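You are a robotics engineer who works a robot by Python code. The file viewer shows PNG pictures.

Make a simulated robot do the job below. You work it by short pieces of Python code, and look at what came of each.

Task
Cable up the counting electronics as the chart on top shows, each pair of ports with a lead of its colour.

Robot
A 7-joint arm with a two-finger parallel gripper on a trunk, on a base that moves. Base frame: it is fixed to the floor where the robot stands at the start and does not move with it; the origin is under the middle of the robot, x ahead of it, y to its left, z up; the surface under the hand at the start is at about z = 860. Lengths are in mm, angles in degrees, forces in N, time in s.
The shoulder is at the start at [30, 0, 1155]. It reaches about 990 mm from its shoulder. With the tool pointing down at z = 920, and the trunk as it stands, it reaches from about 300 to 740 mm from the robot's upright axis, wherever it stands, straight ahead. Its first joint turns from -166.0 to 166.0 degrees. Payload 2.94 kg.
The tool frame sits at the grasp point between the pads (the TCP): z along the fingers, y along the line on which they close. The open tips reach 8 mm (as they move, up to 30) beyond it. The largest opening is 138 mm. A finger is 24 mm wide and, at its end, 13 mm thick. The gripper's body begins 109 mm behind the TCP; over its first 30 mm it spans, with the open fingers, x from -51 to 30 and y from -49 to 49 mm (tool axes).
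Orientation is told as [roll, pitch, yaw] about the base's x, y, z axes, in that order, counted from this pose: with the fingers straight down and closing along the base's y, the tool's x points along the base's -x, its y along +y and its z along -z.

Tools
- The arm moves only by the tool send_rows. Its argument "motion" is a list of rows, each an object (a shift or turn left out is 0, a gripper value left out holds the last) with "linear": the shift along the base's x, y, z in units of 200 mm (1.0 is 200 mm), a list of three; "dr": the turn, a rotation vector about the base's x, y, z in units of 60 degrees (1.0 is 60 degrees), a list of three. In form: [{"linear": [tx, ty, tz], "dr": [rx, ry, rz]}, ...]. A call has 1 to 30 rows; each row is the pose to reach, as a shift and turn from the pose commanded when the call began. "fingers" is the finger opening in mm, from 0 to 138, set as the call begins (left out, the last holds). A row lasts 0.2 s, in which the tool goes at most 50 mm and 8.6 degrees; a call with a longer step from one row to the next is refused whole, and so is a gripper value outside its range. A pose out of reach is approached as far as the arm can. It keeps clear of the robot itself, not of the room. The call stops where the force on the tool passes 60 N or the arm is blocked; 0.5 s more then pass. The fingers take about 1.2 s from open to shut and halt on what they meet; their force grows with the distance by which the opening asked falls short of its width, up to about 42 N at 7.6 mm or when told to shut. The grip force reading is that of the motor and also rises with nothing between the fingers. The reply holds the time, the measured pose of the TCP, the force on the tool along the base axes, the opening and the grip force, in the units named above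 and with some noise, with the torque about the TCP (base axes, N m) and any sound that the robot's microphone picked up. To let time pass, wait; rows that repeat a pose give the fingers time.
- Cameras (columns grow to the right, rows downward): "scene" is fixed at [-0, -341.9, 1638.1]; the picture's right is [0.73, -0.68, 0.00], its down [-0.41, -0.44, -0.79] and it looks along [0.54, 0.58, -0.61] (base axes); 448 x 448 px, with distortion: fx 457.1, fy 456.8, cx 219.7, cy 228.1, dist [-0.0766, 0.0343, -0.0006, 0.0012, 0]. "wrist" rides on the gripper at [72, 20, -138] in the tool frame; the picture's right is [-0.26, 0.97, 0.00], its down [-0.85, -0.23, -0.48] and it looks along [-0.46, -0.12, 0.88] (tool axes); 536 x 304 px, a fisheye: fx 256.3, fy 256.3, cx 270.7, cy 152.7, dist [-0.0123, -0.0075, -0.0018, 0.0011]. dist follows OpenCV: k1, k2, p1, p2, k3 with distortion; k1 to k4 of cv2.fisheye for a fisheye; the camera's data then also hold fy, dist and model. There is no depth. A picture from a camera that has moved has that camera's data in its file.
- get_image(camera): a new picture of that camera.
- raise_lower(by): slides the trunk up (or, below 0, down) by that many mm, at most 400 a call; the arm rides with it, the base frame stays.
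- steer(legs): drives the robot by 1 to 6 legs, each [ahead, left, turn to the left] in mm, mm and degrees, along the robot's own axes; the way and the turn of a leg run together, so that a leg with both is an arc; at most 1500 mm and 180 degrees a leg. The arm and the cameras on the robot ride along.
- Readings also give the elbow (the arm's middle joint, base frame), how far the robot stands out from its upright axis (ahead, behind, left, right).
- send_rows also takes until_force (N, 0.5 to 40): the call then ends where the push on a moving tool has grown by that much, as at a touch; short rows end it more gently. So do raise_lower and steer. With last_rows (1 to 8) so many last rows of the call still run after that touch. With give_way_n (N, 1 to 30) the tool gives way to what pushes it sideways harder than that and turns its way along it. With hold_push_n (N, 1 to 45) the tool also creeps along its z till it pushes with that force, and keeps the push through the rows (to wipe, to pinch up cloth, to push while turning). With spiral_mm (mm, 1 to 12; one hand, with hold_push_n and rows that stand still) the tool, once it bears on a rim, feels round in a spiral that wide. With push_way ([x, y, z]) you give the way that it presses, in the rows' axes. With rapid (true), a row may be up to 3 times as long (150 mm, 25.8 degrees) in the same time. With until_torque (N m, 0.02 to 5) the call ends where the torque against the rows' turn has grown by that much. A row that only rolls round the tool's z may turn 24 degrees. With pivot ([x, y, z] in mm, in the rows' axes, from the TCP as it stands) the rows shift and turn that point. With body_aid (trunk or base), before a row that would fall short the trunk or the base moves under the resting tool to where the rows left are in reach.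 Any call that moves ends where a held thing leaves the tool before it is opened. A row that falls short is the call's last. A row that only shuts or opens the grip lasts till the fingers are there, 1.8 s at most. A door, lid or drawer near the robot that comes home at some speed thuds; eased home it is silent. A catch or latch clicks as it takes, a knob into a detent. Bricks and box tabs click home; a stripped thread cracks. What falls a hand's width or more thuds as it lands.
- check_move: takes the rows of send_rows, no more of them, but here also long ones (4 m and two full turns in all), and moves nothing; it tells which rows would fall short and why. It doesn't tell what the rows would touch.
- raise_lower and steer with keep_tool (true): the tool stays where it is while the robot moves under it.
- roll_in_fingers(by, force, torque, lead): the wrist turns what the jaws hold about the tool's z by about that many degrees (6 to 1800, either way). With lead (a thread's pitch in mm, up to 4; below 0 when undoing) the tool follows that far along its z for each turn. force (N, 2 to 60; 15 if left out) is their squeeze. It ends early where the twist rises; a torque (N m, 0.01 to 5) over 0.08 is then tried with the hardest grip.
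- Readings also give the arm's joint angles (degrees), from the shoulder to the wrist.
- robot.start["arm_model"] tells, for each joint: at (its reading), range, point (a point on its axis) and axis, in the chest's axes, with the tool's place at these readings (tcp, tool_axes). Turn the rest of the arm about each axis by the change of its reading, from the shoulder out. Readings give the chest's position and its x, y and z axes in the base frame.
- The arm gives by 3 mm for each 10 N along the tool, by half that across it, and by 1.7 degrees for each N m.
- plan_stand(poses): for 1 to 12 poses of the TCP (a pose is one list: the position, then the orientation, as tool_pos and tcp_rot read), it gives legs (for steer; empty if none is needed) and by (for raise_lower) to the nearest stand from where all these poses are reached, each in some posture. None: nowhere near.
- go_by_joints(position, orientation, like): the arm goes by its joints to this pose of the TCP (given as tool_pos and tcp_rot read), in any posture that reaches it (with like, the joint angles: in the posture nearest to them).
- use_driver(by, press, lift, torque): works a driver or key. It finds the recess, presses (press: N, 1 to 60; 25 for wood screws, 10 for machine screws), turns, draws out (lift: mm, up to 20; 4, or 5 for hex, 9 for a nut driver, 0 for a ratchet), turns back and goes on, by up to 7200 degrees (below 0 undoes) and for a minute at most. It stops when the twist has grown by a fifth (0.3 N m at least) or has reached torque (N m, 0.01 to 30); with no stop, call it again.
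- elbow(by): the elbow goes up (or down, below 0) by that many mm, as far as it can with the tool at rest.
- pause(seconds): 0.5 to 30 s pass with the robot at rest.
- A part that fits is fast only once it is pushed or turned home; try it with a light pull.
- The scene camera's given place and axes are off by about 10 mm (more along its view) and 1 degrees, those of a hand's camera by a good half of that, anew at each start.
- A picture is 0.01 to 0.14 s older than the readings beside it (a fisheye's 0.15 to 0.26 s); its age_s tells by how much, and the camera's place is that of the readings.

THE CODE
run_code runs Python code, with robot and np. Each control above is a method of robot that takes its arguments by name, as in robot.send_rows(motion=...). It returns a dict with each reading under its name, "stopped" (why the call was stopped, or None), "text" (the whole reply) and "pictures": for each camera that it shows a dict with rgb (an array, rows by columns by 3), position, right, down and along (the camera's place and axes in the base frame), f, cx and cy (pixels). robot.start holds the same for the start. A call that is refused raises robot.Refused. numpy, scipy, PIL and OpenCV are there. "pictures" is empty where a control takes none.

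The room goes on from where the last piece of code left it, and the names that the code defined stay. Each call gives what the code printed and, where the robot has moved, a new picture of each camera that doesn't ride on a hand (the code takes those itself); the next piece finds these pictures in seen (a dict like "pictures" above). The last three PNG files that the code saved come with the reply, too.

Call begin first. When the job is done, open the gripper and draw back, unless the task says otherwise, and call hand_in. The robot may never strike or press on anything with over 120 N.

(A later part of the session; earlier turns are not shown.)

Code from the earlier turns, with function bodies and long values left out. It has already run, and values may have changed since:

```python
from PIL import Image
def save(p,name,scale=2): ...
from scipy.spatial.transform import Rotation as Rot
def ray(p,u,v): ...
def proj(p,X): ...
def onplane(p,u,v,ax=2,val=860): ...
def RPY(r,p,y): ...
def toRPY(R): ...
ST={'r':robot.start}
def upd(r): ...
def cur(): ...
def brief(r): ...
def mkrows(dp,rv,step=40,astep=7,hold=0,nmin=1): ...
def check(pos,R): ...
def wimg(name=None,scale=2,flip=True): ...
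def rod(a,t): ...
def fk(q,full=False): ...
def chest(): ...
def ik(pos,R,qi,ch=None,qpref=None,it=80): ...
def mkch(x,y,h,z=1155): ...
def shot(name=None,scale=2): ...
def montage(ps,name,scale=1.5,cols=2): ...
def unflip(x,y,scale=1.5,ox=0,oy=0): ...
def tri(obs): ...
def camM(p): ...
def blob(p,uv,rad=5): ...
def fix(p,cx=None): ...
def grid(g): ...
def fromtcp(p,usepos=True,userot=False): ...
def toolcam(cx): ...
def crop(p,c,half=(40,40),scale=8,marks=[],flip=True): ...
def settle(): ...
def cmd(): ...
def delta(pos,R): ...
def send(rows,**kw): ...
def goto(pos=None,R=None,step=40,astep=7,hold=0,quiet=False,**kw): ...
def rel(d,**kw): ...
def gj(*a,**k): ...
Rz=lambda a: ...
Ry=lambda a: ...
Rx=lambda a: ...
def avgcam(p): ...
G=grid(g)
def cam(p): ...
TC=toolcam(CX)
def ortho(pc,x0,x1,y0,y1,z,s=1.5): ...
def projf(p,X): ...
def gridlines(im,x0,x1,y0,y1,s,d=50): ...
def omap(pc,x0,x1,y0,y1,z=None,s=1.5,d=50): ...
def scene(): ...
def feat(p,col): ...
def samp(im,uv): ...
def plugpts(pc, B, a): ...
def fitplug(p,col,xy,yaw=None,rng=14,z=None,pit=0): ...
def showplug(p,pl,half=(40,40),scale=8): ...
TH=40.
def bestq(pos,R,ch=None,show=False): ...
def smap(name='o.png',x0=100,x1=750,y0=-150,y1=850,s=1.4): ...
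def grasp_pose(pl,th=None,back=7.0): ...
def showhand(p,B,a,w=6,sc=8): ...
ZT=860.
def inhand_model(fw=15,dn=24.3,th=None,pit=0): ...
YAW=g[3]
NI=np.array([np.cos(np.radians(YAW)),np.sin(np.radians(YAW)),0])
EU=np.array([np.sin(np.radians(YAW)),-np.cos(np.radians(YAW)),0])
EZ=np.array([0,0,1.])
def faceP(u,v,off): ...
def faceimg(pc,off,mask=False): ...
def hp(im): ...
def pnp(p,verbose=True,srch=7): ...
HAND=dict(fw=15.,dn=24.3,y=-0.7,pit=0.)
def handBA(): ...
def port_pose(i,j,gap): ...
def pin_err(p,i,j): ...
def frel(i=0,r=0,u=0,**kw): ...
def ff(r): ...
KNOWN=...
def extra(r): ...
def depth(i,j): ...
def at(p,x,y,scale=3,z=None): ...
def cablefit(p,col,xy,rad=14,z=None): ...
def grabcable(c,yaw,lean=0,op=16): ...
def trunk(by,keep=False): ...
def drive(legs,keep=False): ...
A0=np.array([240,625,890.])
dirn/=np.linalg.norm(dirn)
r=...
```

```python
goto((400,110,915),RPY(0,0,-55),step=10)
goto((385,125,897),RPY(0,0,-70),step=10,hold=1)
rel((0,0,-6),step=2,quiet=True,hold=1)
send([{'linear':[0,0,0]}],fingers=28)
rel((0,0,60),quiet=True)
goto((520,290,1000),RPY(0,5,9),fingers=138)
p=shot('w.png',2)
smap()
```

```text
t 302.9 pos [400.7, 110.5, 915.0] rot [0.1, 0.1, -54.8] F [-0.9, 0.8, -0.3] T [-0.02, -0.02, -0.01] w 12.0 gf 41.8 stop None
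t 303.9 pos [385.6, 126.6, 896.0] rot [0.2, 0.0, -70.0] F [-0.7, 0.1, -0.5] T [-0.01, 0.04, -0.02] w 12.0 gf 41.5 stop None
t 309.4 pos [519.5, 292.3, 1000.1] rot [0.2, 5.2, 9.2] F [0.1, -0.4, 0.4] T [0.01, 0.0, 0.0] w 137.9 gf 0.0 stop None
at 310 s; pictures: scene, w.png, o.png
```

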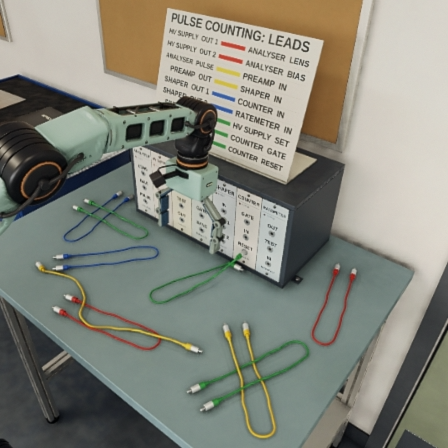

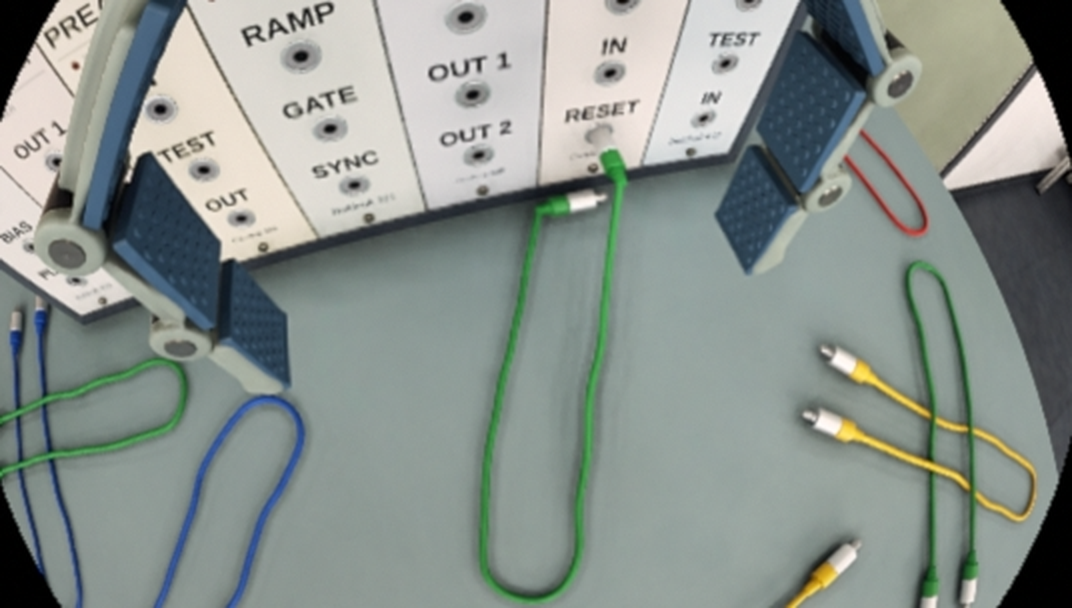

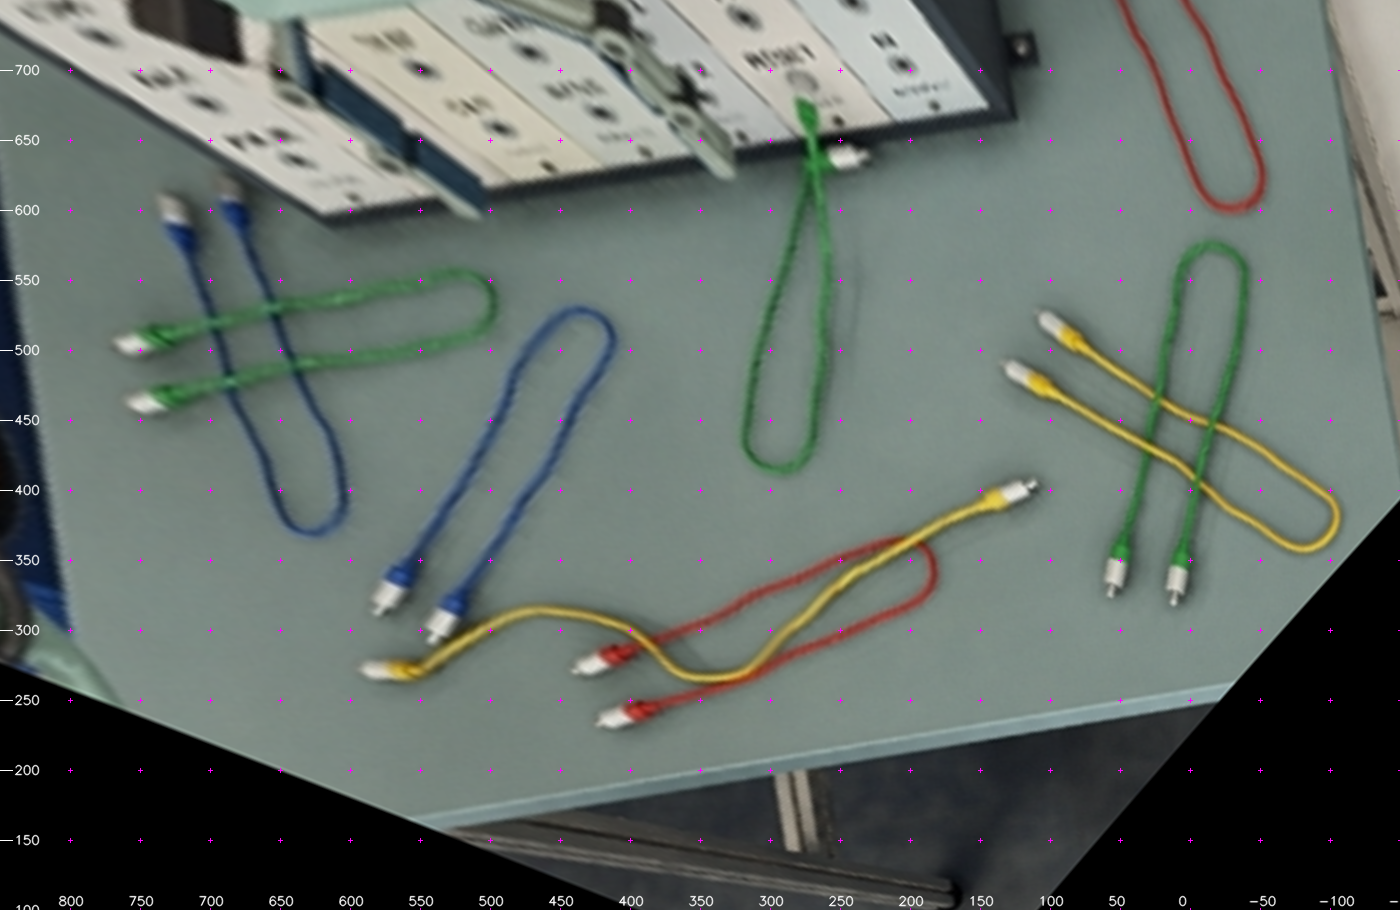

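```python
c,yw=cablefit(p,'g',(565,290))
goto((545,292,960),RPY(0,-15,yw),fingers=16)
grabcable(c,yw,15)
r=rel((-60,65,5),step=6,until_force=2.5)
rel((0,0,-13),quiet=True,hold=1)
send([{'linear':[0,0,0]}],fingers=20)
rel((-10,0,50),quiet=True)
goto((520,320,960),RPY(0,8,9),fingers=90)
p=shot('w.png',2)
```

```text
cable [564.57 288.75 862.  ] -17.5 [1.36 7.99]
t 311.4 pos [546.8, 292.9, 960.4] rot [0.3, -14.8, -17.3] F [-0.3, 0.3, -0.7] T [-0.01, 0.02, 0.02] w 15.4 gf 0.0 stop None
t 315.1 pos [568.4, 288.6, 890.4] rot [0.2, -14.8, -17.2] F [-0.1, -0.4, 0.9] T [-0.01, 0.02, 0.0] w 15.4 gf 0.1 stop stopped in row 8: the force on the tool changed by as much as was asked; the commanded pose now lies on the row's line, as far along as the tool got
t 317.3 pos [568.3, 289.6, 891.1] rot [-0.2, -14.8, -17.6] F [0.0, -1.4, 2.5] T [-0.03, 0.02, 0.01] w 2.1 gf 41.2 stop None
t 318.7 pos [568.6, 289.6, 897.1] rot [-0.2, -14.8, -17.6] F [0.1, 0.2, -0.3] T [0.01, 0.01, 0.0] w 2.1 gf 42.0 stop None
t 322.7 pos [508.4, 353.7, 901.9] rot [-0.2, -14.8, -17.6] F [-0.9, -0.2, 0.6] T [0.02, -0.04, -0.01] w 2.1 gf 41.7 stop None
t 327.0 pos [522.0, 319.0, 958.6] rot [-0.2, 7.8, 8.9] F [-0.5, -0.1, 0.2] T [-0.02, -0.02, 0.01] w 90.0 gf 0.0 stop None
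at 327 s; pictures: scene, w.png
```

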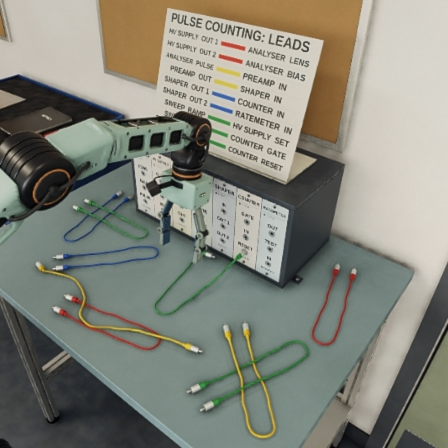

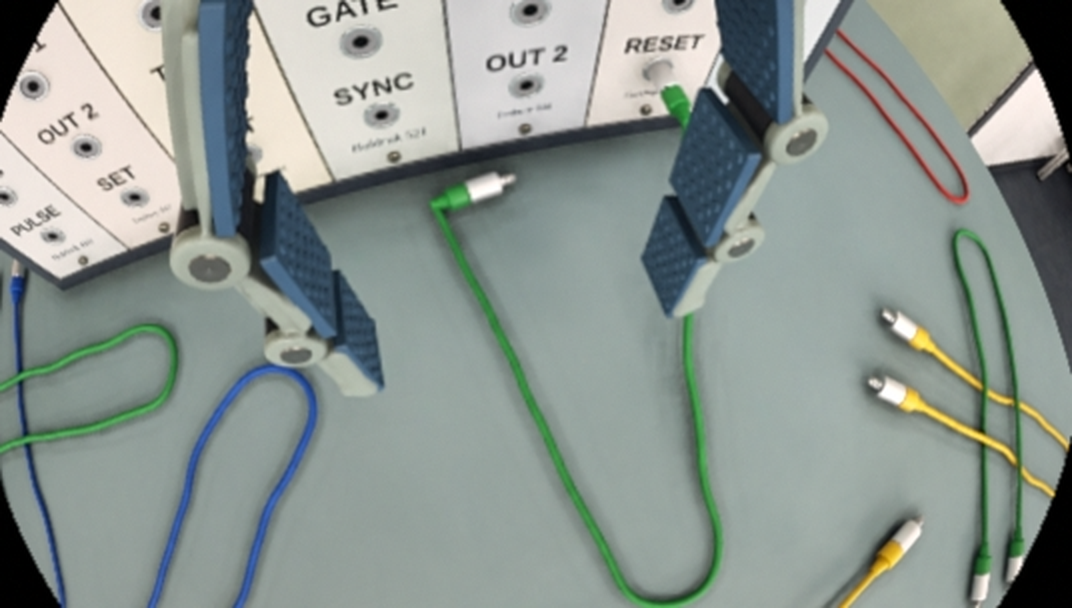

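```python
def handpts(op=28):
    P=[]
    for sx in(-1,1):
        for sy in(-1,1):
            P+=[[sx*12,sy*(op/2+13),30],[sx*14,sy*(op/2+21),-8],[sx*15,sy*(op/2+28),-50]]
    for x in(-51,30):
        for y in(-49,49): P+=[[x,y,-109],[x,y,-175]]
    for x in(50,105):
        for y in(-10,48): P+=[[x,y,-115],[x,y,-170]]
    for t in range(0,360,30):
        for z in(-190,-230,-272,-330): P.append([70*np.cos(np.radians(t)),70*np.sin(np.radians(t)),z])
    return np.array(P,float)
def clearance(P,R,op=28):
    X=P+handpts(op)@R.T; d=X-G[3,1]; n=-(d@NI); u=np.abs(d@EU)-255; z=X[:,2]-1095
    dr=np.maximum(np.maximum(n,u),z); dc=np.maximum(n+55,u+20)
    return np.minimum(dr,dc).round(0)
def grasp_pose(pl,roll=0,th=None,fw=15.):
    th=TH if th is None else th
    a=np.r_[pl['a'][:2],0]; a/=np.linalg.norm(a); Rr=Rot.from_rotvec(a*np.radians(roll)).as_matrix()
    R=Rr@RPY(0,-th,pl['yaw']); B,_=inhand_model(fw,24.3,th)
    return np.r_[pl['B'][:2],866.]-R@B,R
xy=at(p,470,190,2); pl=fitplug(p,'g',xy,None,8); print(pl,(G[3,1]-pl['B'])@NI)
for roll in(0,10,-10):
    P,R=grasp_pose(pl,roll); c=clearance(P,R,22); print(roll,P,c[:12].min(),c[12:20].min(),c[20:28].min(),c[28:].min())
```

```text
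{'B': array([612.74, 332.97, 866.  ]), 'yaw': np.float64(-72.43294896656948), 'a': array([ 0.3 , -0.95,  0.  ]), 'score': np.float64(2.129330635070801), 'col': 'g'} 19.49290509282234
0 [608.21 347.27 890.3 ] -14.0 -22.0 -9.0 -30.0
10 [604.18 345.99 889.93] -4.0 3.0 5.0 0.0
-10 [612.23 348.54 889.93] -26.0 -48.0 -25.0 -58.0
at 327 s; pictures: none, as the robot has not moved
```

```python
c,yw=cablefit(p,'g',at(p,470,265,2,862))
goto((545,340,940),RPY(0,-25,yw),fingers=16)
grabcable(c,yw,25)
r=rel((-130,20,10),step=6,until_force=2.5)
r=rel((25,0,0),step=6)
p=shot('w.png',2)
```

```text
cable [572.39 337.11 862.  ] 20.9 [1.36 7.87]
t 329.1 pos [545.9, 339.4, 940.3] rot [-0.2, -24.9, 20.7] F [0.6, 0.6, -0.2] T [0.01, -0.03, 0.02] w 16.5 gf 0.1 stop None
t 332.4 pos [571.7, 336.0, 891.4] rot [-0.1, -24.9, 20.7] F [-0.4, 0.2, 0.3] T [0.02, -0.02, 0.0] w 16.5 gf 0.0 stop stopped in row 6: the force on the tool changed by as much as was asked; the commanded pose now lies on the row's line, as far along as the tool got
t 334.5 pos [571.6, 335.8, 889.3] rot [-0.1, -24.9, 20.6] F [-0.6, 0.3, 0.5] T [0.0, -0.04, 0.02] w 1.7 gf 41.4 stop None
t 336.4 pos [572.7, 337.6, 897.6] rot [-0.1, -24.9, 20.8] F [-1.0, 0.3, -0.9] T [-0.03, 0.01, -0.02] w 1.7 gf 42.3 stop None
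t 342.2 pos [441.6, 356.2, 908.3] rot [-0.1, -25.0, 20.7] F [0.3, -0.7, 0.1] T [-0.02, 0.0, 0.01] w 1.6 gf 41.6 stop None
t 343.7 pos [466.1, 357.1, 908.9] rot [-0.1, -24.8, 20.9] F [-0.9, -0.4, -0.4] T [-0.01, 0.03, -0.03] w 1.6 gf 41.5 stop None
at 344 s; pictures: scene, w.png
```

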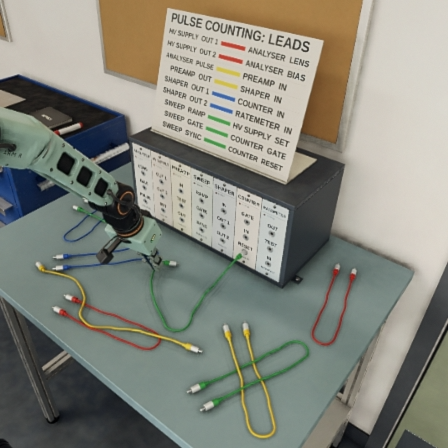

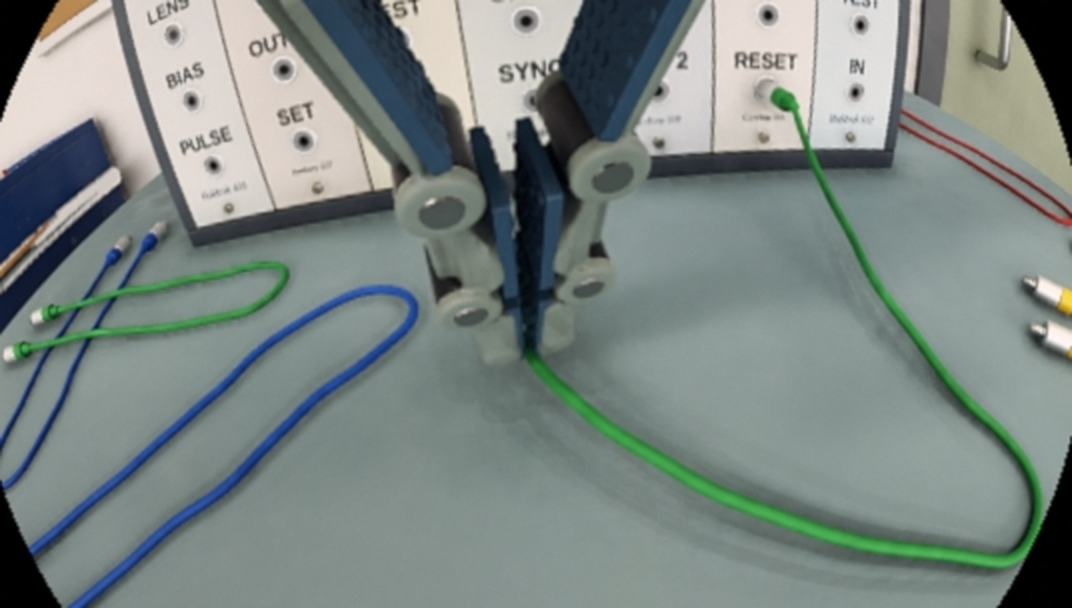

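```python
rel((0,0,-17),quiet=True,hold=1)
send([{'linear':[0,0,0]}],fingers=20)
rel((-10,0,50),quiet=True)
goto((515,335,950),RPY(0,10,9),fingers=90)
p=shot('w.png',2)
```

```text
t 348.3 pos [512.1, 336.1, 949.1] rot [-0.1, 10.0, 8.9] F [-0.2, -0.1, -0.7] T [0.0, -0.05, 0.0] w 90.0 gf 0.2 stop None
at 349 s; pictures: scene, w.png
```

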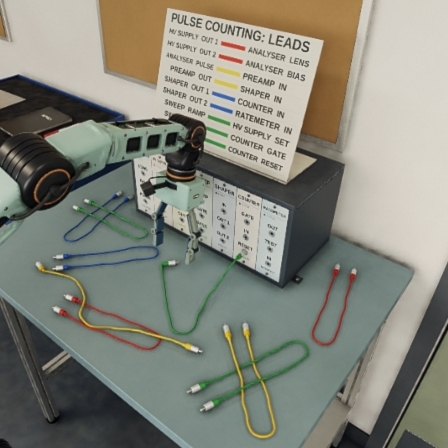

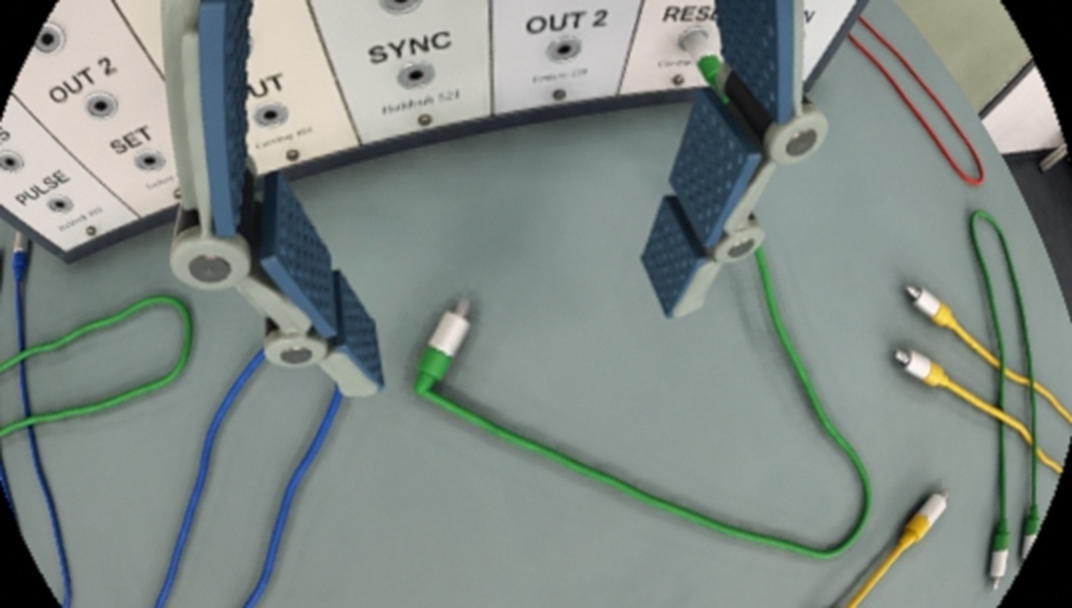

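```python
_cam=cam
def cam(p): return p['force_pc'] if 'force_pc' in p else _cam(p)
def handview(p,col,tz=890.3,th=None):
    th=TH if th is None else th
    R=RPY(0,-th,0); pc=dict(TC); pc['position']=np.array([0,0,tz])+R@TC['position']; pc['right'],pc['down'],pc['along']=(R@camM(TC)).T
    q=dict(p); q['force_pc']=pc
    return fitplug(q,col,(15,0),0,8)
def approach(pl,op=26,roll=0,via=True,h=50):
    P,R=grasp_pose(pl,roll); c=clearance(P,R,op); print('grasp',P,'yaw',round(pl['yaw']),'clear',c.min())
    assert c.min()>4
    r=goto(P+[0,0,h],R,fingers=op); print(r['joint angles'])
    assert not r['stopped']
    return P,R
def pick(pl,op=26,roll=0,lift=40):
    col=pl['col']; P,R=approach(pl,op,roll)
    r=goto(P+[0,0,7],R,hold=2,quiet=True,step=25)
    for tr in range(3):
        r=rel((0,0,-14),step=1.5,until_force=3,quiet=True) if False else send(mkrows([0,0,-13],[0,0,0],1.5),until_force=3)
        pb=shot(); hv=handview(pb,col); print('touch z',pb['tcp'][2],'in hand',hv['B'][:2],round(hv['yaw'],1),round(hv['score'],2))
        if pb['tcp'][2]>893.2 or hv['score']<1.3 or not r['stopped']:
            Image.fromarray(showhand(pb,*inhand_model(15),op/2,6)).save('a.png'); print('CHECK'); return False
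        d=hv['B'][:2]-[15.5,-0.5]
        if abs(d[0])<1.8 and abs(d[1])<3: break
        rel(Rz(pl['yaw'])@np.r_[d,0]+[0,0,5],quiet=True,hold=2)
    r=send([{'linear':[0,0,0]}],fingers=0); pc_=shot(); h1=handview(pc_,col)
    rel((0,0,lift),step=15,hold=1,quiet=True); pd=shot(); h2=handview(pd,col)
    print('width',ST['r']['gripper_width'],'closed',h1['B'][:2],round(h1['yaw'],1),'lifted',h2['B'][:2],round(h2['yaw'],1))
    HAND.update(fw=float(hv['B'][0]-0.5),dn=24.3,y=-0.3,pit=0.,col=col,ref=h1,pic=pc_)
    B,a=handBA()
    Image.fromarray(np.hstack([showhand(pb,B,a,op/2,5),showhand(pc_,B,a,6,5),showhand(pd,B,a,6,5)])).save('a.png')
    return 10.5<ST['r']['gripper_width']<13.5
xy=at(p,440,350,2); pl=fitplug(p,'g',xy,None,8); print(pl)
pick(pl)
```

```text
{'B': array([515.98, 367.36, 866.  ]), 'yaw': np.float64(-30.569187682023937), 'a': array([ 0.86, -0.51,  0.  ]), 'score': np.float64(2.200798988342285), 'col': 'g'}
grasp [503.07 374.99 890.3 ] yaw -31 clear 83.0
t 351.1 pos [502.5, 374.5, 938.7] rot [-0.2, -40.1, -30.4] F [0.1, 0.0, 0.3] T [0.0, 0.02, 0.01] w 26.3 gf 0.0 stop None
[-34.7, 38.8, -26.7, 103.3, -44.2, 23.0, 93.9]
touch z 889.6 in hand [17.75 -1.13] -1.4 1.82
touch z 891.2 in hand [14.61 -0.71] -0.4 1.88
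width 12.2 closed [14.27 -0.97] 0.2 lifted [12.15 -0.91] -0.5
at 361 s; pictures: scene, a.png
```

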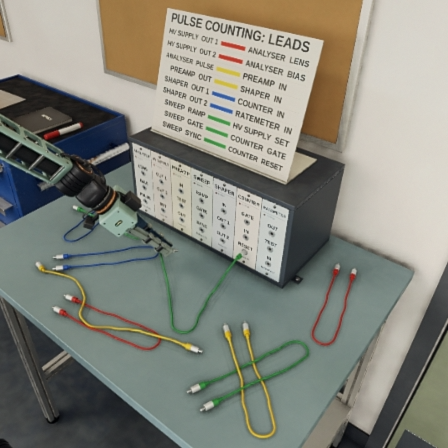

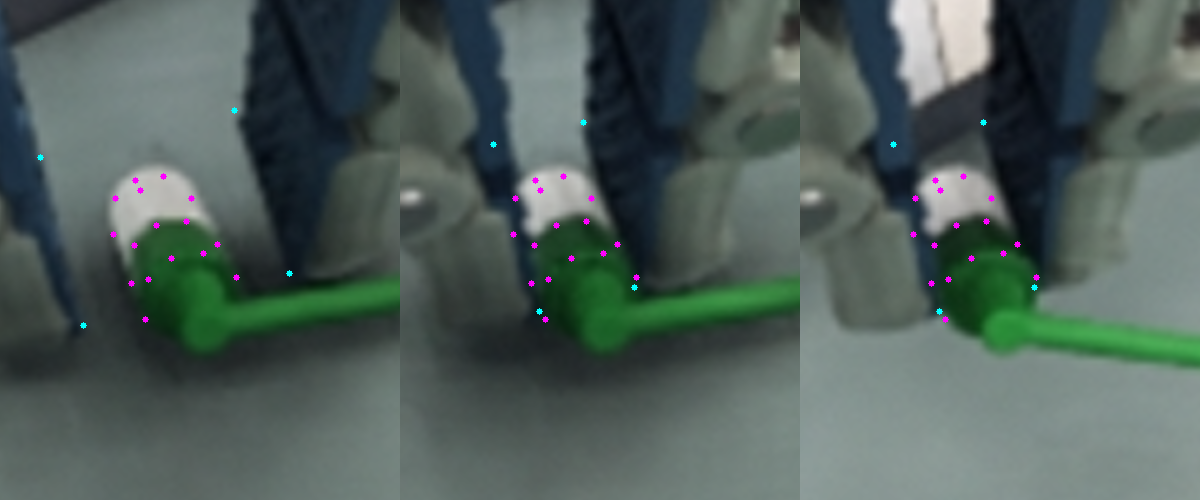

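```python
LOG={}
def align(i,j,far=True):
    if far:
        P,R=port_pose(i,j,25); r=goto(P,R,step=20,hold=1); print(r['joint angles']); assert not r['stopped']
        p=shot(); e=pin_err(p,i,j)
        assert e is not None and abs(e[1])<8 and abs(e[2])<8
        frel(-e[0]-5,-e[1],-e[2],step=8,quiet=True)
    p=shot(); e=pin_err(p,i,j)
    frel(-e[0]-2,-e[1],-e[2],quiet=True,hold=1)
    return p
def push(i,j,p0=None):
    ims=[] if p0 is None else [showhand(p0,*handBA(),6,5)]
    r=send(mkrows(NI*8,[0,0,0],1.5,hold=2),until_force=7); f=ff(r); d=depth(i,j); print('stage1',f,d,extra(r))
    ok=False
    if not r['stopped']:
        frel(0,f[1]*0.15,f[2]*0.15,quiet=True)
        r=send(mkrows(NI*18,[0,0,0],1.5,hold=2),until_force=max(8,17+f[0])); ex=extra(r); r=settle(); f=ff(r); d=depth(i,j); print('stage2',f,d,ex,extra(r))
        ok=any('snap' in l for l in ex+extra(r))
    p=wimg(); ims.append(showhand(p,*handBA(),6,5)); Image.fromarray(np.hstack(ims)).save('b.png')
    LOG[i,j]=dict(snap=ok,depth=d,col=HAND['col'])
    return ok
def release(i,j,op=24,back=True):
    f=ff(settle())
    for k in range(8):
        r=frel(np.clip((f[0]-2.5)*0.42,-5,1),f[1]*0.2,f[2]*0.2,quiet=True,hold=3); f=ff(r)
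        if f[0]>1.8: break
    d=depth(i,j); print('pull test',f,d,extra(r)); LOG[i,j]['pull']=(round(f[0],1),d)
    assert f[0]>1.5 and d>LOG[i,j]['depth']-1.2
    frel(f[0]*0.4,quiet=True,hold=1)
    send([{'linear':[0,0,0]}],fingers=op)
    if back:
        frel(-12,0,25,step=10,quiet=True); frel(-50,0,40,step=25,quiet=True)
p=align(3,2)
if push(3,2,p): release(3,2)
```

```text
t 362.8 pos [561.9, 359.2, 939.4] rot [-0.2, -40.4, 9.1] F [0.6, -0.2, -0.4] T [0.05, -0.01, 0.01] w 12.2 gf 41.7 stop None
[6.3, 36.1, 6.0, 103.1, -64.8, 1.3, 60.7]
pnp n 40 rms 0.14 tcp [561.32 359.82 939.06] read [561.7 358.8 939.1] rpy [ -0.08 -40.37   9.04]
pin rel port (in, right, up) [-25.7   -1.02  -0.66]
pnp n 37 rms 0.15 tcp [581.71 361.63 939.96] read [582.5 361.8 940.7] rpy [ -0.06 -40.33   8.98]
pin rel port (in, right, up) [-5.3   0.48  0.21]
stage1 [-4.43 -0.12  0.56] 4.23 ['stops so far: 2']
stage2 [-2.85  0.93 -0.42] 10.94 ['heard: snap', 'stops so far: 2', "stopped in row 11: the force on the tool changed by as much as was asked; the commanded pose now lies on the row's line, as far along as the tool got"] ['stops so far: 2']
pull test [ 2.48  2.7  -0.87] 10.91 ['stops so far: 2']
at 377 s; pictures: scene, b.png
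```

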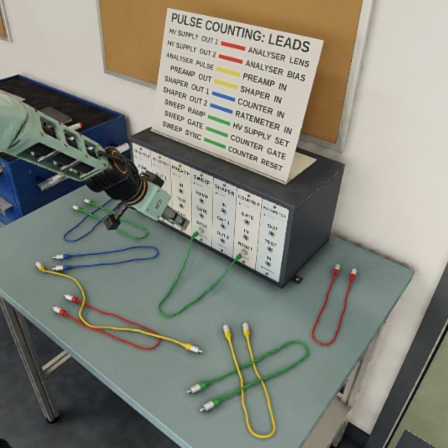

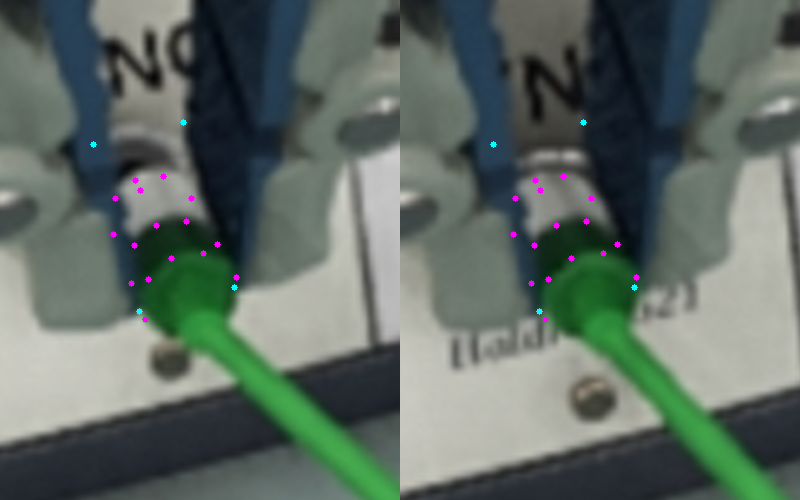

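```python
KNOWN=KNOWN+('stops so far',)
def look(xy,yaw,z=950,pit=10,op=80,name='w.png'):
    r=goto((xy[0],xy[1],z),RPY(0,pit,yaw),fingers=op); print(r['joint angles']); assert not r['stopped']
    return shot(name,2)
goto((450,450,1020),RPY(0,-10,30))
gj((400,500,1000),RPY(0,0,70))
p=look((325,550),110)
pl=fitplug(p,'b',(329,560),150,8); print(pl); print(fitplug(p,'b',(310,524),150,10))
bestq(*grasp_pose(pl),show=True)
```

```text
t 379.1 pos [452.2, 447.4, 1021.4] rot [0.0, -10.0, 30.0] F [-0.7, -0.8, -0.2] T [0.0, 0.02, 0.01] w 23.6 gf 0.1 stop None
like [-20.62  33.14  -6.97  84.22   4.27  62.89 -49.  ] err 0.0
t 381.4 pos [400.4, 499.7, 998.8] rot [-0.1, 0.2, 69.9] F [0.7, 0.3, -0.8] T [-0.03, -0.03, 0.01] w 23.6 gf 0.0 stop None
q [-19.7, 33.0, -5.5, 84.3, 3.2, 62.7, -48.2]
t 383.5 pos [324.7, 550.5, 951.8] rot [0.1, 10.0, 110.4] F [-0.5, -0.1, -0.6] T [-0.02, 0.01, 0.03] w 79.6 gf 0.2 stop None
[-28.8, 32.3, 1.0, 94.8, -12.1, 56.7, -65.5]
{'B': array([328.75, 562.99, 866.  ]), 'yaw': np.float64(149.52464478772612), 'a': array([-0.86,  0.51,  0.  ]), 'score': np.float64(2.2077536582946777), 'col': 'b'}
{'B': array([308.14, 524.97, 866.  ]), 'yaw': np.float64(148.96587706363903), 'a': array([-0.86,  0.52,  0.  ]), 'score': np.float64(2.1627047061920166), 'col': 'b'}
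0.77 [  14.   67.   47.   68.  -10.   80. -119.] 0.0 [ 239.  265. 1235.]
0.78 [  15.   68.   49.   68.  -12.   80. -118.] 0.0 [ 240.  260. 1230.]
0.79 [  16.   69.   51.   68.  -14.   80. -117.] 0.0 [ 241.  255. 1225.]
0.82 [  18.   71.   55.   68.  -18.   81. -114.] 0.0 [ 244.  247. 1215.]
at 384 s; pictures: scene, w.png
```

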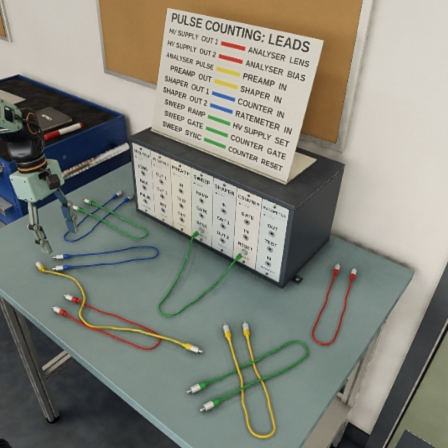

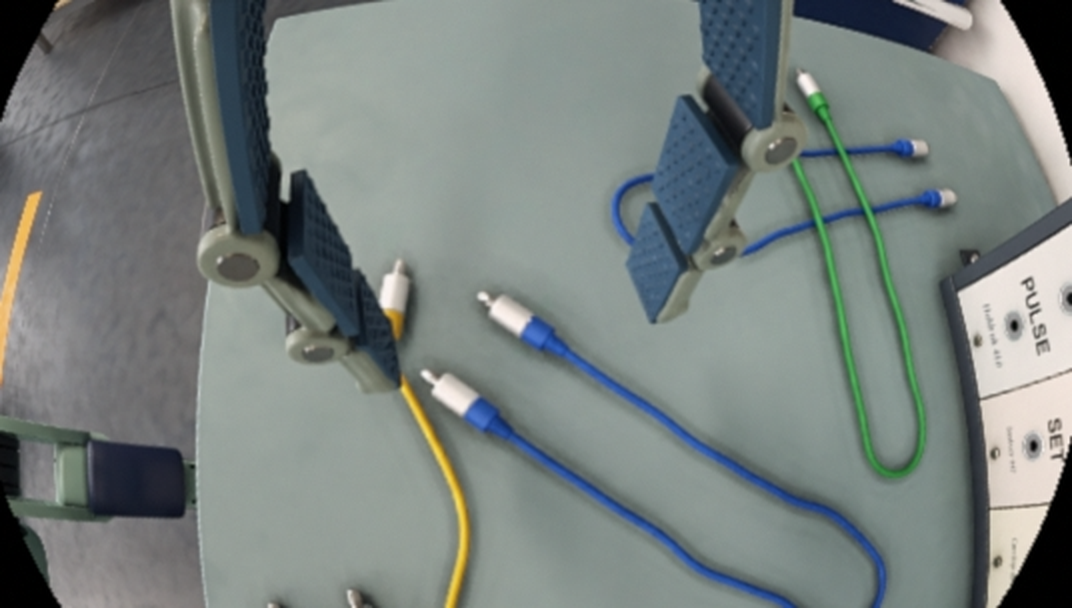

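```python
ok=pick(pl)
if ok:
    for P,yw in [((420,570,990),110),((510,500,1000),60),((540,380,1000),20),((560,230,990),9)]:
        r=goto(P,RPY(0,-TH,yw),step=20); print(r['joint angles'])
        if r['stopped']: break
    p=shot('w.png',2)
```

```text
grasp [341.68 555.38 890.3 ] yaw 150 clear 29.0
t 386.2 pos [342.0, 554.5, 942.6] rot [-0.3, -40.1, 149.7] F [-0.2, -0.4, -0.4] T [-0.02, -0.02, -0.01] w 26.4 gf 0.0 stop None
[4.1, 55.9, 25.1, 68.3, 11.0, 83.8, -129.7]
touch z 891.1 in hand [14.83  0.03] 9.3 1.53
width 11.9 closed [15.64 -0.71] -3.8 lifted [14.66 -0.93] -2.7
t 394.7 pos [421.9, 568.4, 991.0] rot [0.0, -40.4, 110.0] F [0.4, 0.9, -0.2] T [-0.02, -0.02, 0.0] w 11.9 gf 42.0 stop None
[9.2, 47.1, 22.0, 75.3, 26.7, 66.1, -107.3]
t 396.8 pos [510.8, 498.7, 999.4] rot [0.3, -40.2, 60.0] F [-0.1, 0.5, -0.3] T [0.0, -0.01, 0.01] w 11.9 gf 41.5 stop None
[11.3, 35.6, 14.7, 92.7, 43.0, 34.5, -85.2]
t 398.7 pos [540.9, 379.6, 1000.3] rot [0.3, -40.0, 19.9] F [-1.1, 0.1, -0.3] T [-0.02, -0.02, 0.0] w 11.9 gf 41.6 stop None
[3.8, 28.1, 0.7, 104.1, 47.9, 12.9, -58.8]
t 400.7 pos [559.4, 230.1, 988.8] rot [0.6, -40.1, 9.0] F [-0.2, -0.2, -0.8] T [-0.01, -0.02, -0.02] w 11.9 gf 41.4 stop None
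[17.0, 31.1, 0.1, 101.2, 53.0, 14.9, -65.9]
at 401 s; pictures: scene, a.png, w.png
```

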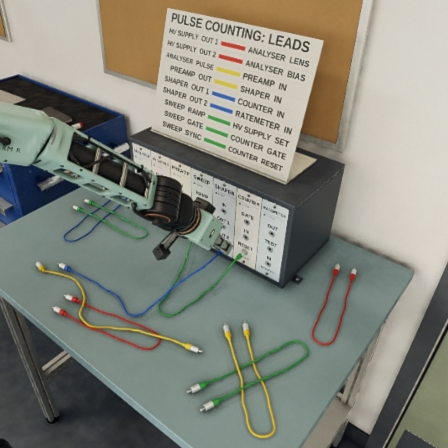

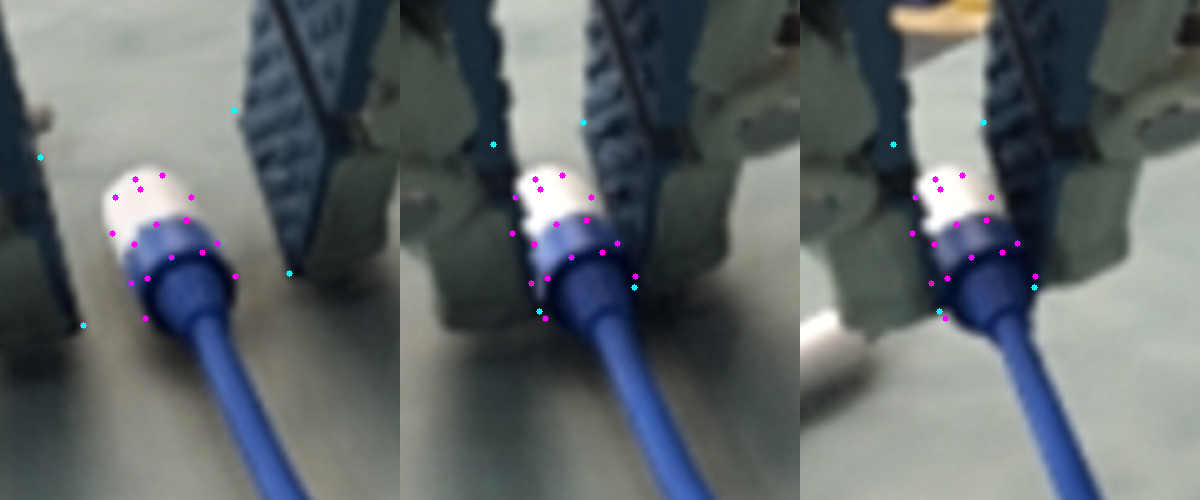

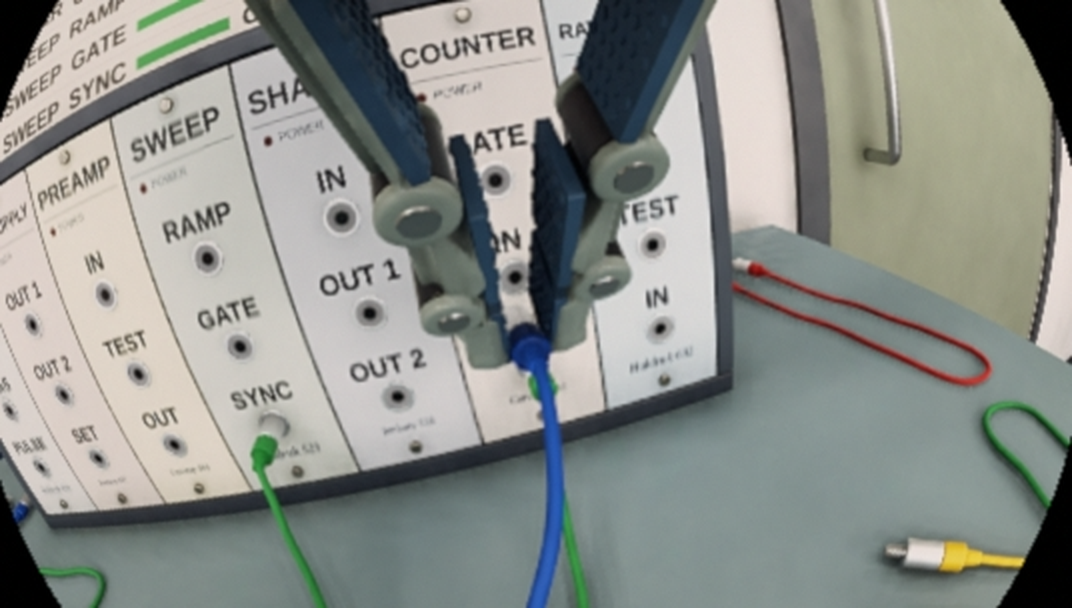

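```python
HAND['fw']=15.
goto((575,160,975),RPY(0,-TH,YAW),step=20)
p=align(6,2)
if push(6,2,p): release(6,2)
goto((450,330,1030),RPY(0,-10,30))
smap()
```

```text
t 402.4 pos [577.0, 158.6, 971.0] rot [0.4, -40.1, 9.0] F [-0.3, 0.1, 0.0] T [-0.02, -0.01, -0.02] w 11.9 gf 41.7 stop None
t 403.6 pos [595.4, 155.7, 937.9] rot [0.3, -40.1, 9.0] F [0.9, -0.7, -0.8] T [-0.01, -0.03, 0.03] w 11.9 gf 41.5 stop None
[27.3, 42.4, 4.6, 90.8, 53.8, 16.8, -74.0]
pnp n 26 rms 0.28 tcp [595.1  154.57 937.02] read [595.4 155.7 937.8] rpy [  0.31 -40.18   8.96]
pin rel port (in, right, up) [-24.32   2.05  -2.84]
pnp n 20 rms 0.32 tcp [613.27 160.31 939.72] read [613.  161.2 940.3] rpy [  0.29 -40.18   8.96]
pin rel port (in, right, up) [-5.47 -0.7  -0.14]
stage1 [-2.89  0.07  0.01] 3.61 []
stage2 [-3.47 -0.62 -0.42] 11.07 ['heard: snap', "stopped in row 11: the force on the tool changed by as much as was asked; the commanded pose now lies on the row's line, as far along as the tool got"] []
pull test [ 3.13 -0.55 -2.68] 10.97 []
t 419.9 pos [446.9, 330.5, 1034.5] rot [-0.5, -10.5, 29.6] F [-0.5, 0.6, 0.3] T [0.0, 0.02, 0.0] w 24.6 gf 0.0 stop None
at 420 s; pictures: scene, b.png, o.png
```

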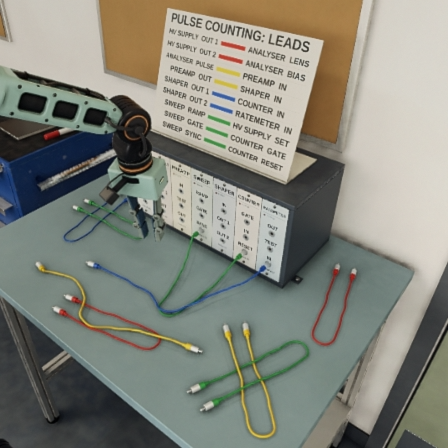

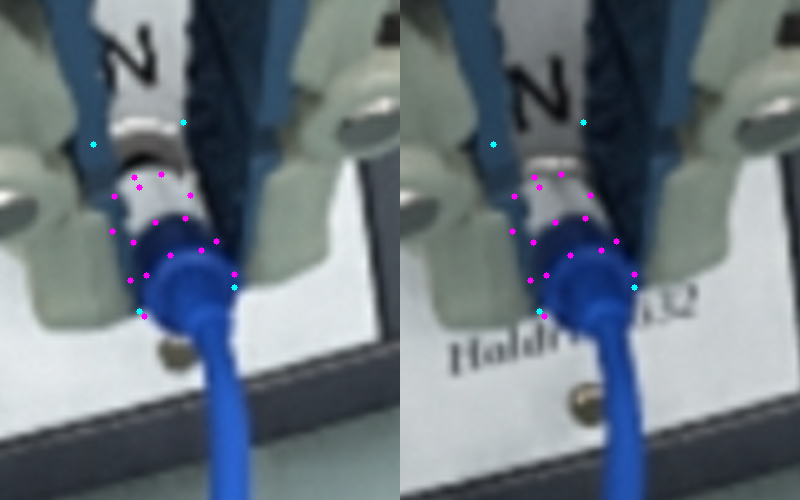

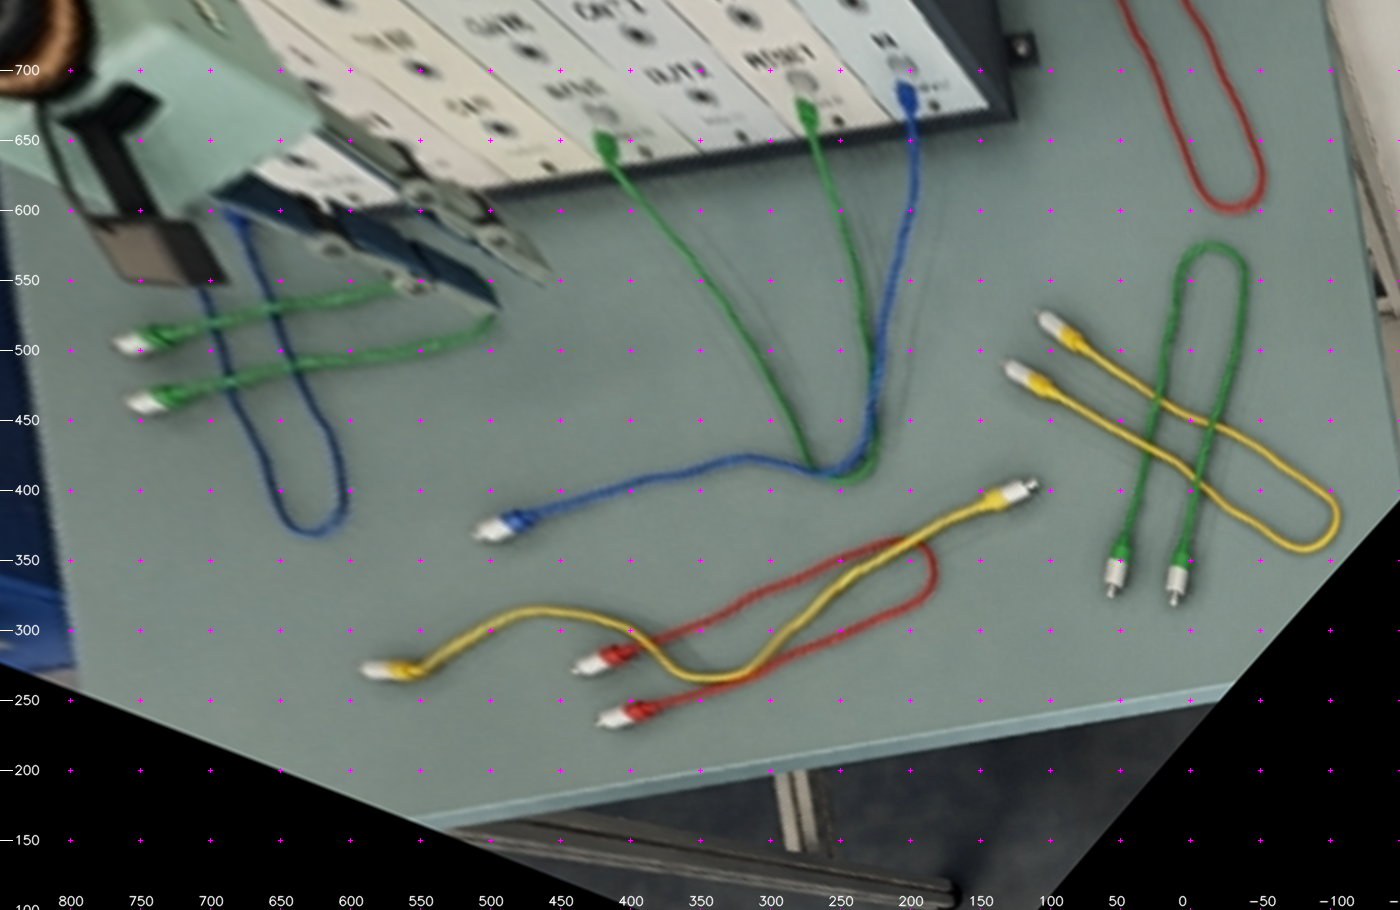

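```python
p=look((375,485),75)
pl=fitplug(p,'b',(375,488),110,12); print(pl)
assert pl['score']>1.8
ok=pick(pl)
if ok:
    for P,yw in [((470,450,980),60),((540,330,985),15)]:
        r=goto(P,RPY(0,-TH,yw),step=20); print(r['joint angles'])
        if r['stopped']: break
    p=shot('w.png',2)
```

```text
t 421.9 pos [374.2, 484.8, 954.5] rot [-0.3, 9.8, 74.6] F [-0.6, -0.5, -0.2] T [0.01, 0.02, 0.03] w 79.7 gf 0.0 stop None
[-25.0, 36.5, -8.3, 87.4, -2.9, 62.7, -46.9]
{'B': array([371.55, 482.65, 866.  ]), 'yaw': np.float64(111.57235465561723), 'a': array([-0.37,  0.93,  0.  ]), 'score': np.float64(2.216477632522583), 'col': 'b'}
grasp [377.06 468.7  890.3 ] yaw 112 clear 117.0
t 424.7 pos [376.9, 468.5, 942.5] rot [-0.2, -40.4, 111.4] F [-0.3, -1.1, -0.1] T [0.02, -0.01, 0.01] w 25.6 gf 0.4 stop None
[18.7, 43.4, 19.1, 90.9, 29.0, 63.0, -123.2]
touch z 890.5 in hand [15.76 -0.04] 1.5 2.07
width 12.4 closed [16.86 -0.45] -0.4 lifted [16.28 -0.66] 0.2
t 433.8 pos [469.2, 448.5, 980.2] rot [-0.3, -39.9, 60.0] F [-0.2, -0.5, 0.0] T [-0.04, -0.01, -0.03] w 12.4 gf 41.4 stop None
[19.3, 31.3, 17.4, 104.3, 49.3, 32.2, -97.3]
t 435.6 pos [539.1, 327.0, 985.1] rot [-0.3, -39.9, 14.8] F [0.3, -0.5, -1.0] T [0.0, -0.04, -0.01] w 12.4 gf 42.2 stop None
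[8.0, 28.5, 0.8, 106.5, 54.7, 10.4, -65.4]
at 436 s; pictures: scene, a.png, w.png
```

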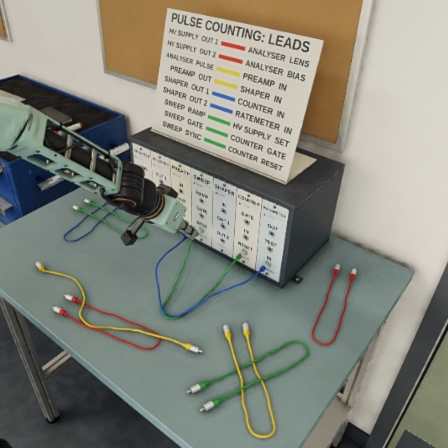

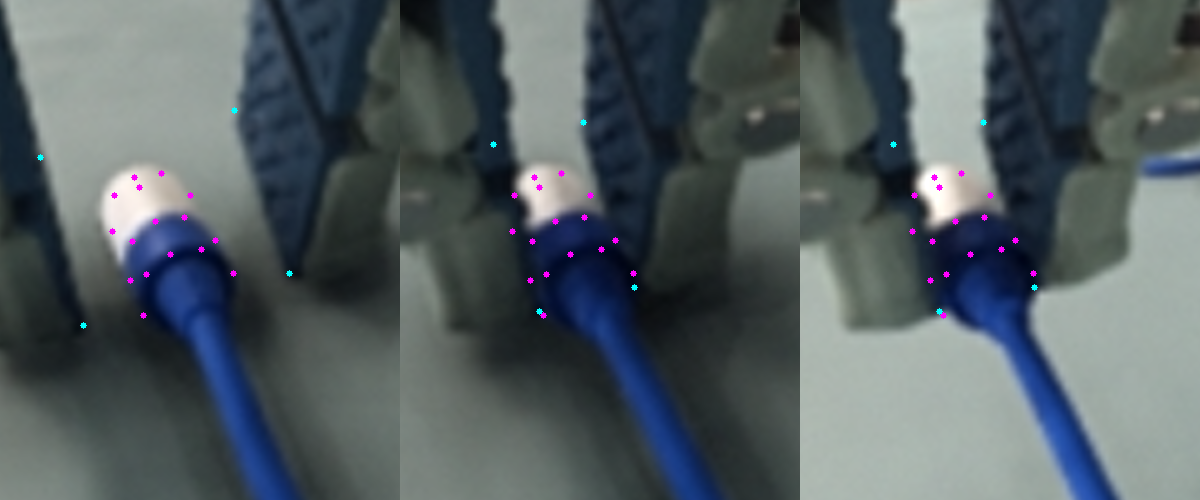

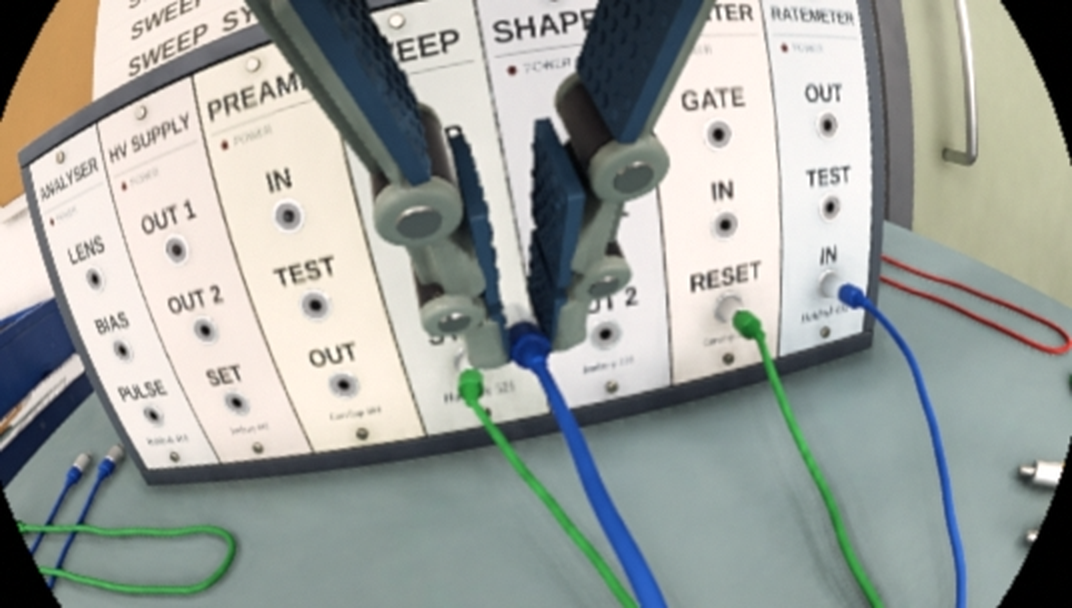

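```python
HAND['fw']=16.
p=align(4,2)
if push(4,2,p):
    release(4,2)
    goto((450,450,1030),RPY(0,-10,30))
    gj((470,640,990),RPY(0,0,50))
    p=look((490,665),55,z=935,pit=0,op=138)
    Image.fromarray(omap(cam(p),340,660,480,830,ZT+3,3,50)).save('o.png')
```

```text
t 437.5 pos [569.3, 289.1, 937.7] rot [0.2, -39.9, 9.0] F [0.3, -0.3, 0.6] T [0.01, 0.02, 0.01] w 12.4 gf 41.9 stop None
[14.2, 36.8, 5.5, 101.4, 57.7, 5.3, -67.8]
pnp n 31 rms 0.17 tcp [569.85 288.8  938.32] read [569.  289.5 937.8] rpy [  0.21 -39.9    9.02]
pin rel port (in, right, up) [-26.93   2.02  -1.75]
pnp n 28 rms 0.19 tcp [591.   295.08 940.28] read [591.6 294.8 941.9] rpy [  0.2  -39.88   9.03]
pin rel port (in, right, up) [-5.05 -0.81  0.2 ]
stage1 [-4.27 -0.23 -0.2 ] 5.36 []
stage2 [-4.34  1.48 -0.56] 11.29 ['heard: snap', "stopped in row 10: the force on the tool changed by as much as was asked; the commanded pose now lies on the row's line, as far along as the tool got"] []
pull test [ 4.47  1.15 -2.67] 11.27 []
t 454.6 pos [450.4, 452.6, 1030.3] rot [-0.3, -10.0, 30.2] F [0.1, -1.0, 1.1] T [0.01, -0.04, -0.02] w 24.7 gf 0.1 stop None
like [-23.53  59.55   2.22  37.06  -1.94  83.42 -16.95] err 0.0
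t 456.6 pos [471.2, 639.6, 990.2] rot [0.0, 0.1, 50.1] F [0.8, 0.0, 0.2] T [0.0, -0.01, 0.02] w 24.7 gf 0.1 stop None
q [-24.1, 59.6, 0.4, 36.9, -0.4, 83.5, -17.6]
t 458.2 pos [485.9, 664.4, 933.9] rot [0.1, -0.1, 54.9] F [0.1, -0.4, -0.6] T [-0.02, 0.01, 0.01] w 138.1 gf 0.2 stop None
[-25.0, 73.9, 1.1, 17.7, -0.9, 88.3, -21.4]
at 459 s; pictures: scene, b.png, w.png, o.png
```

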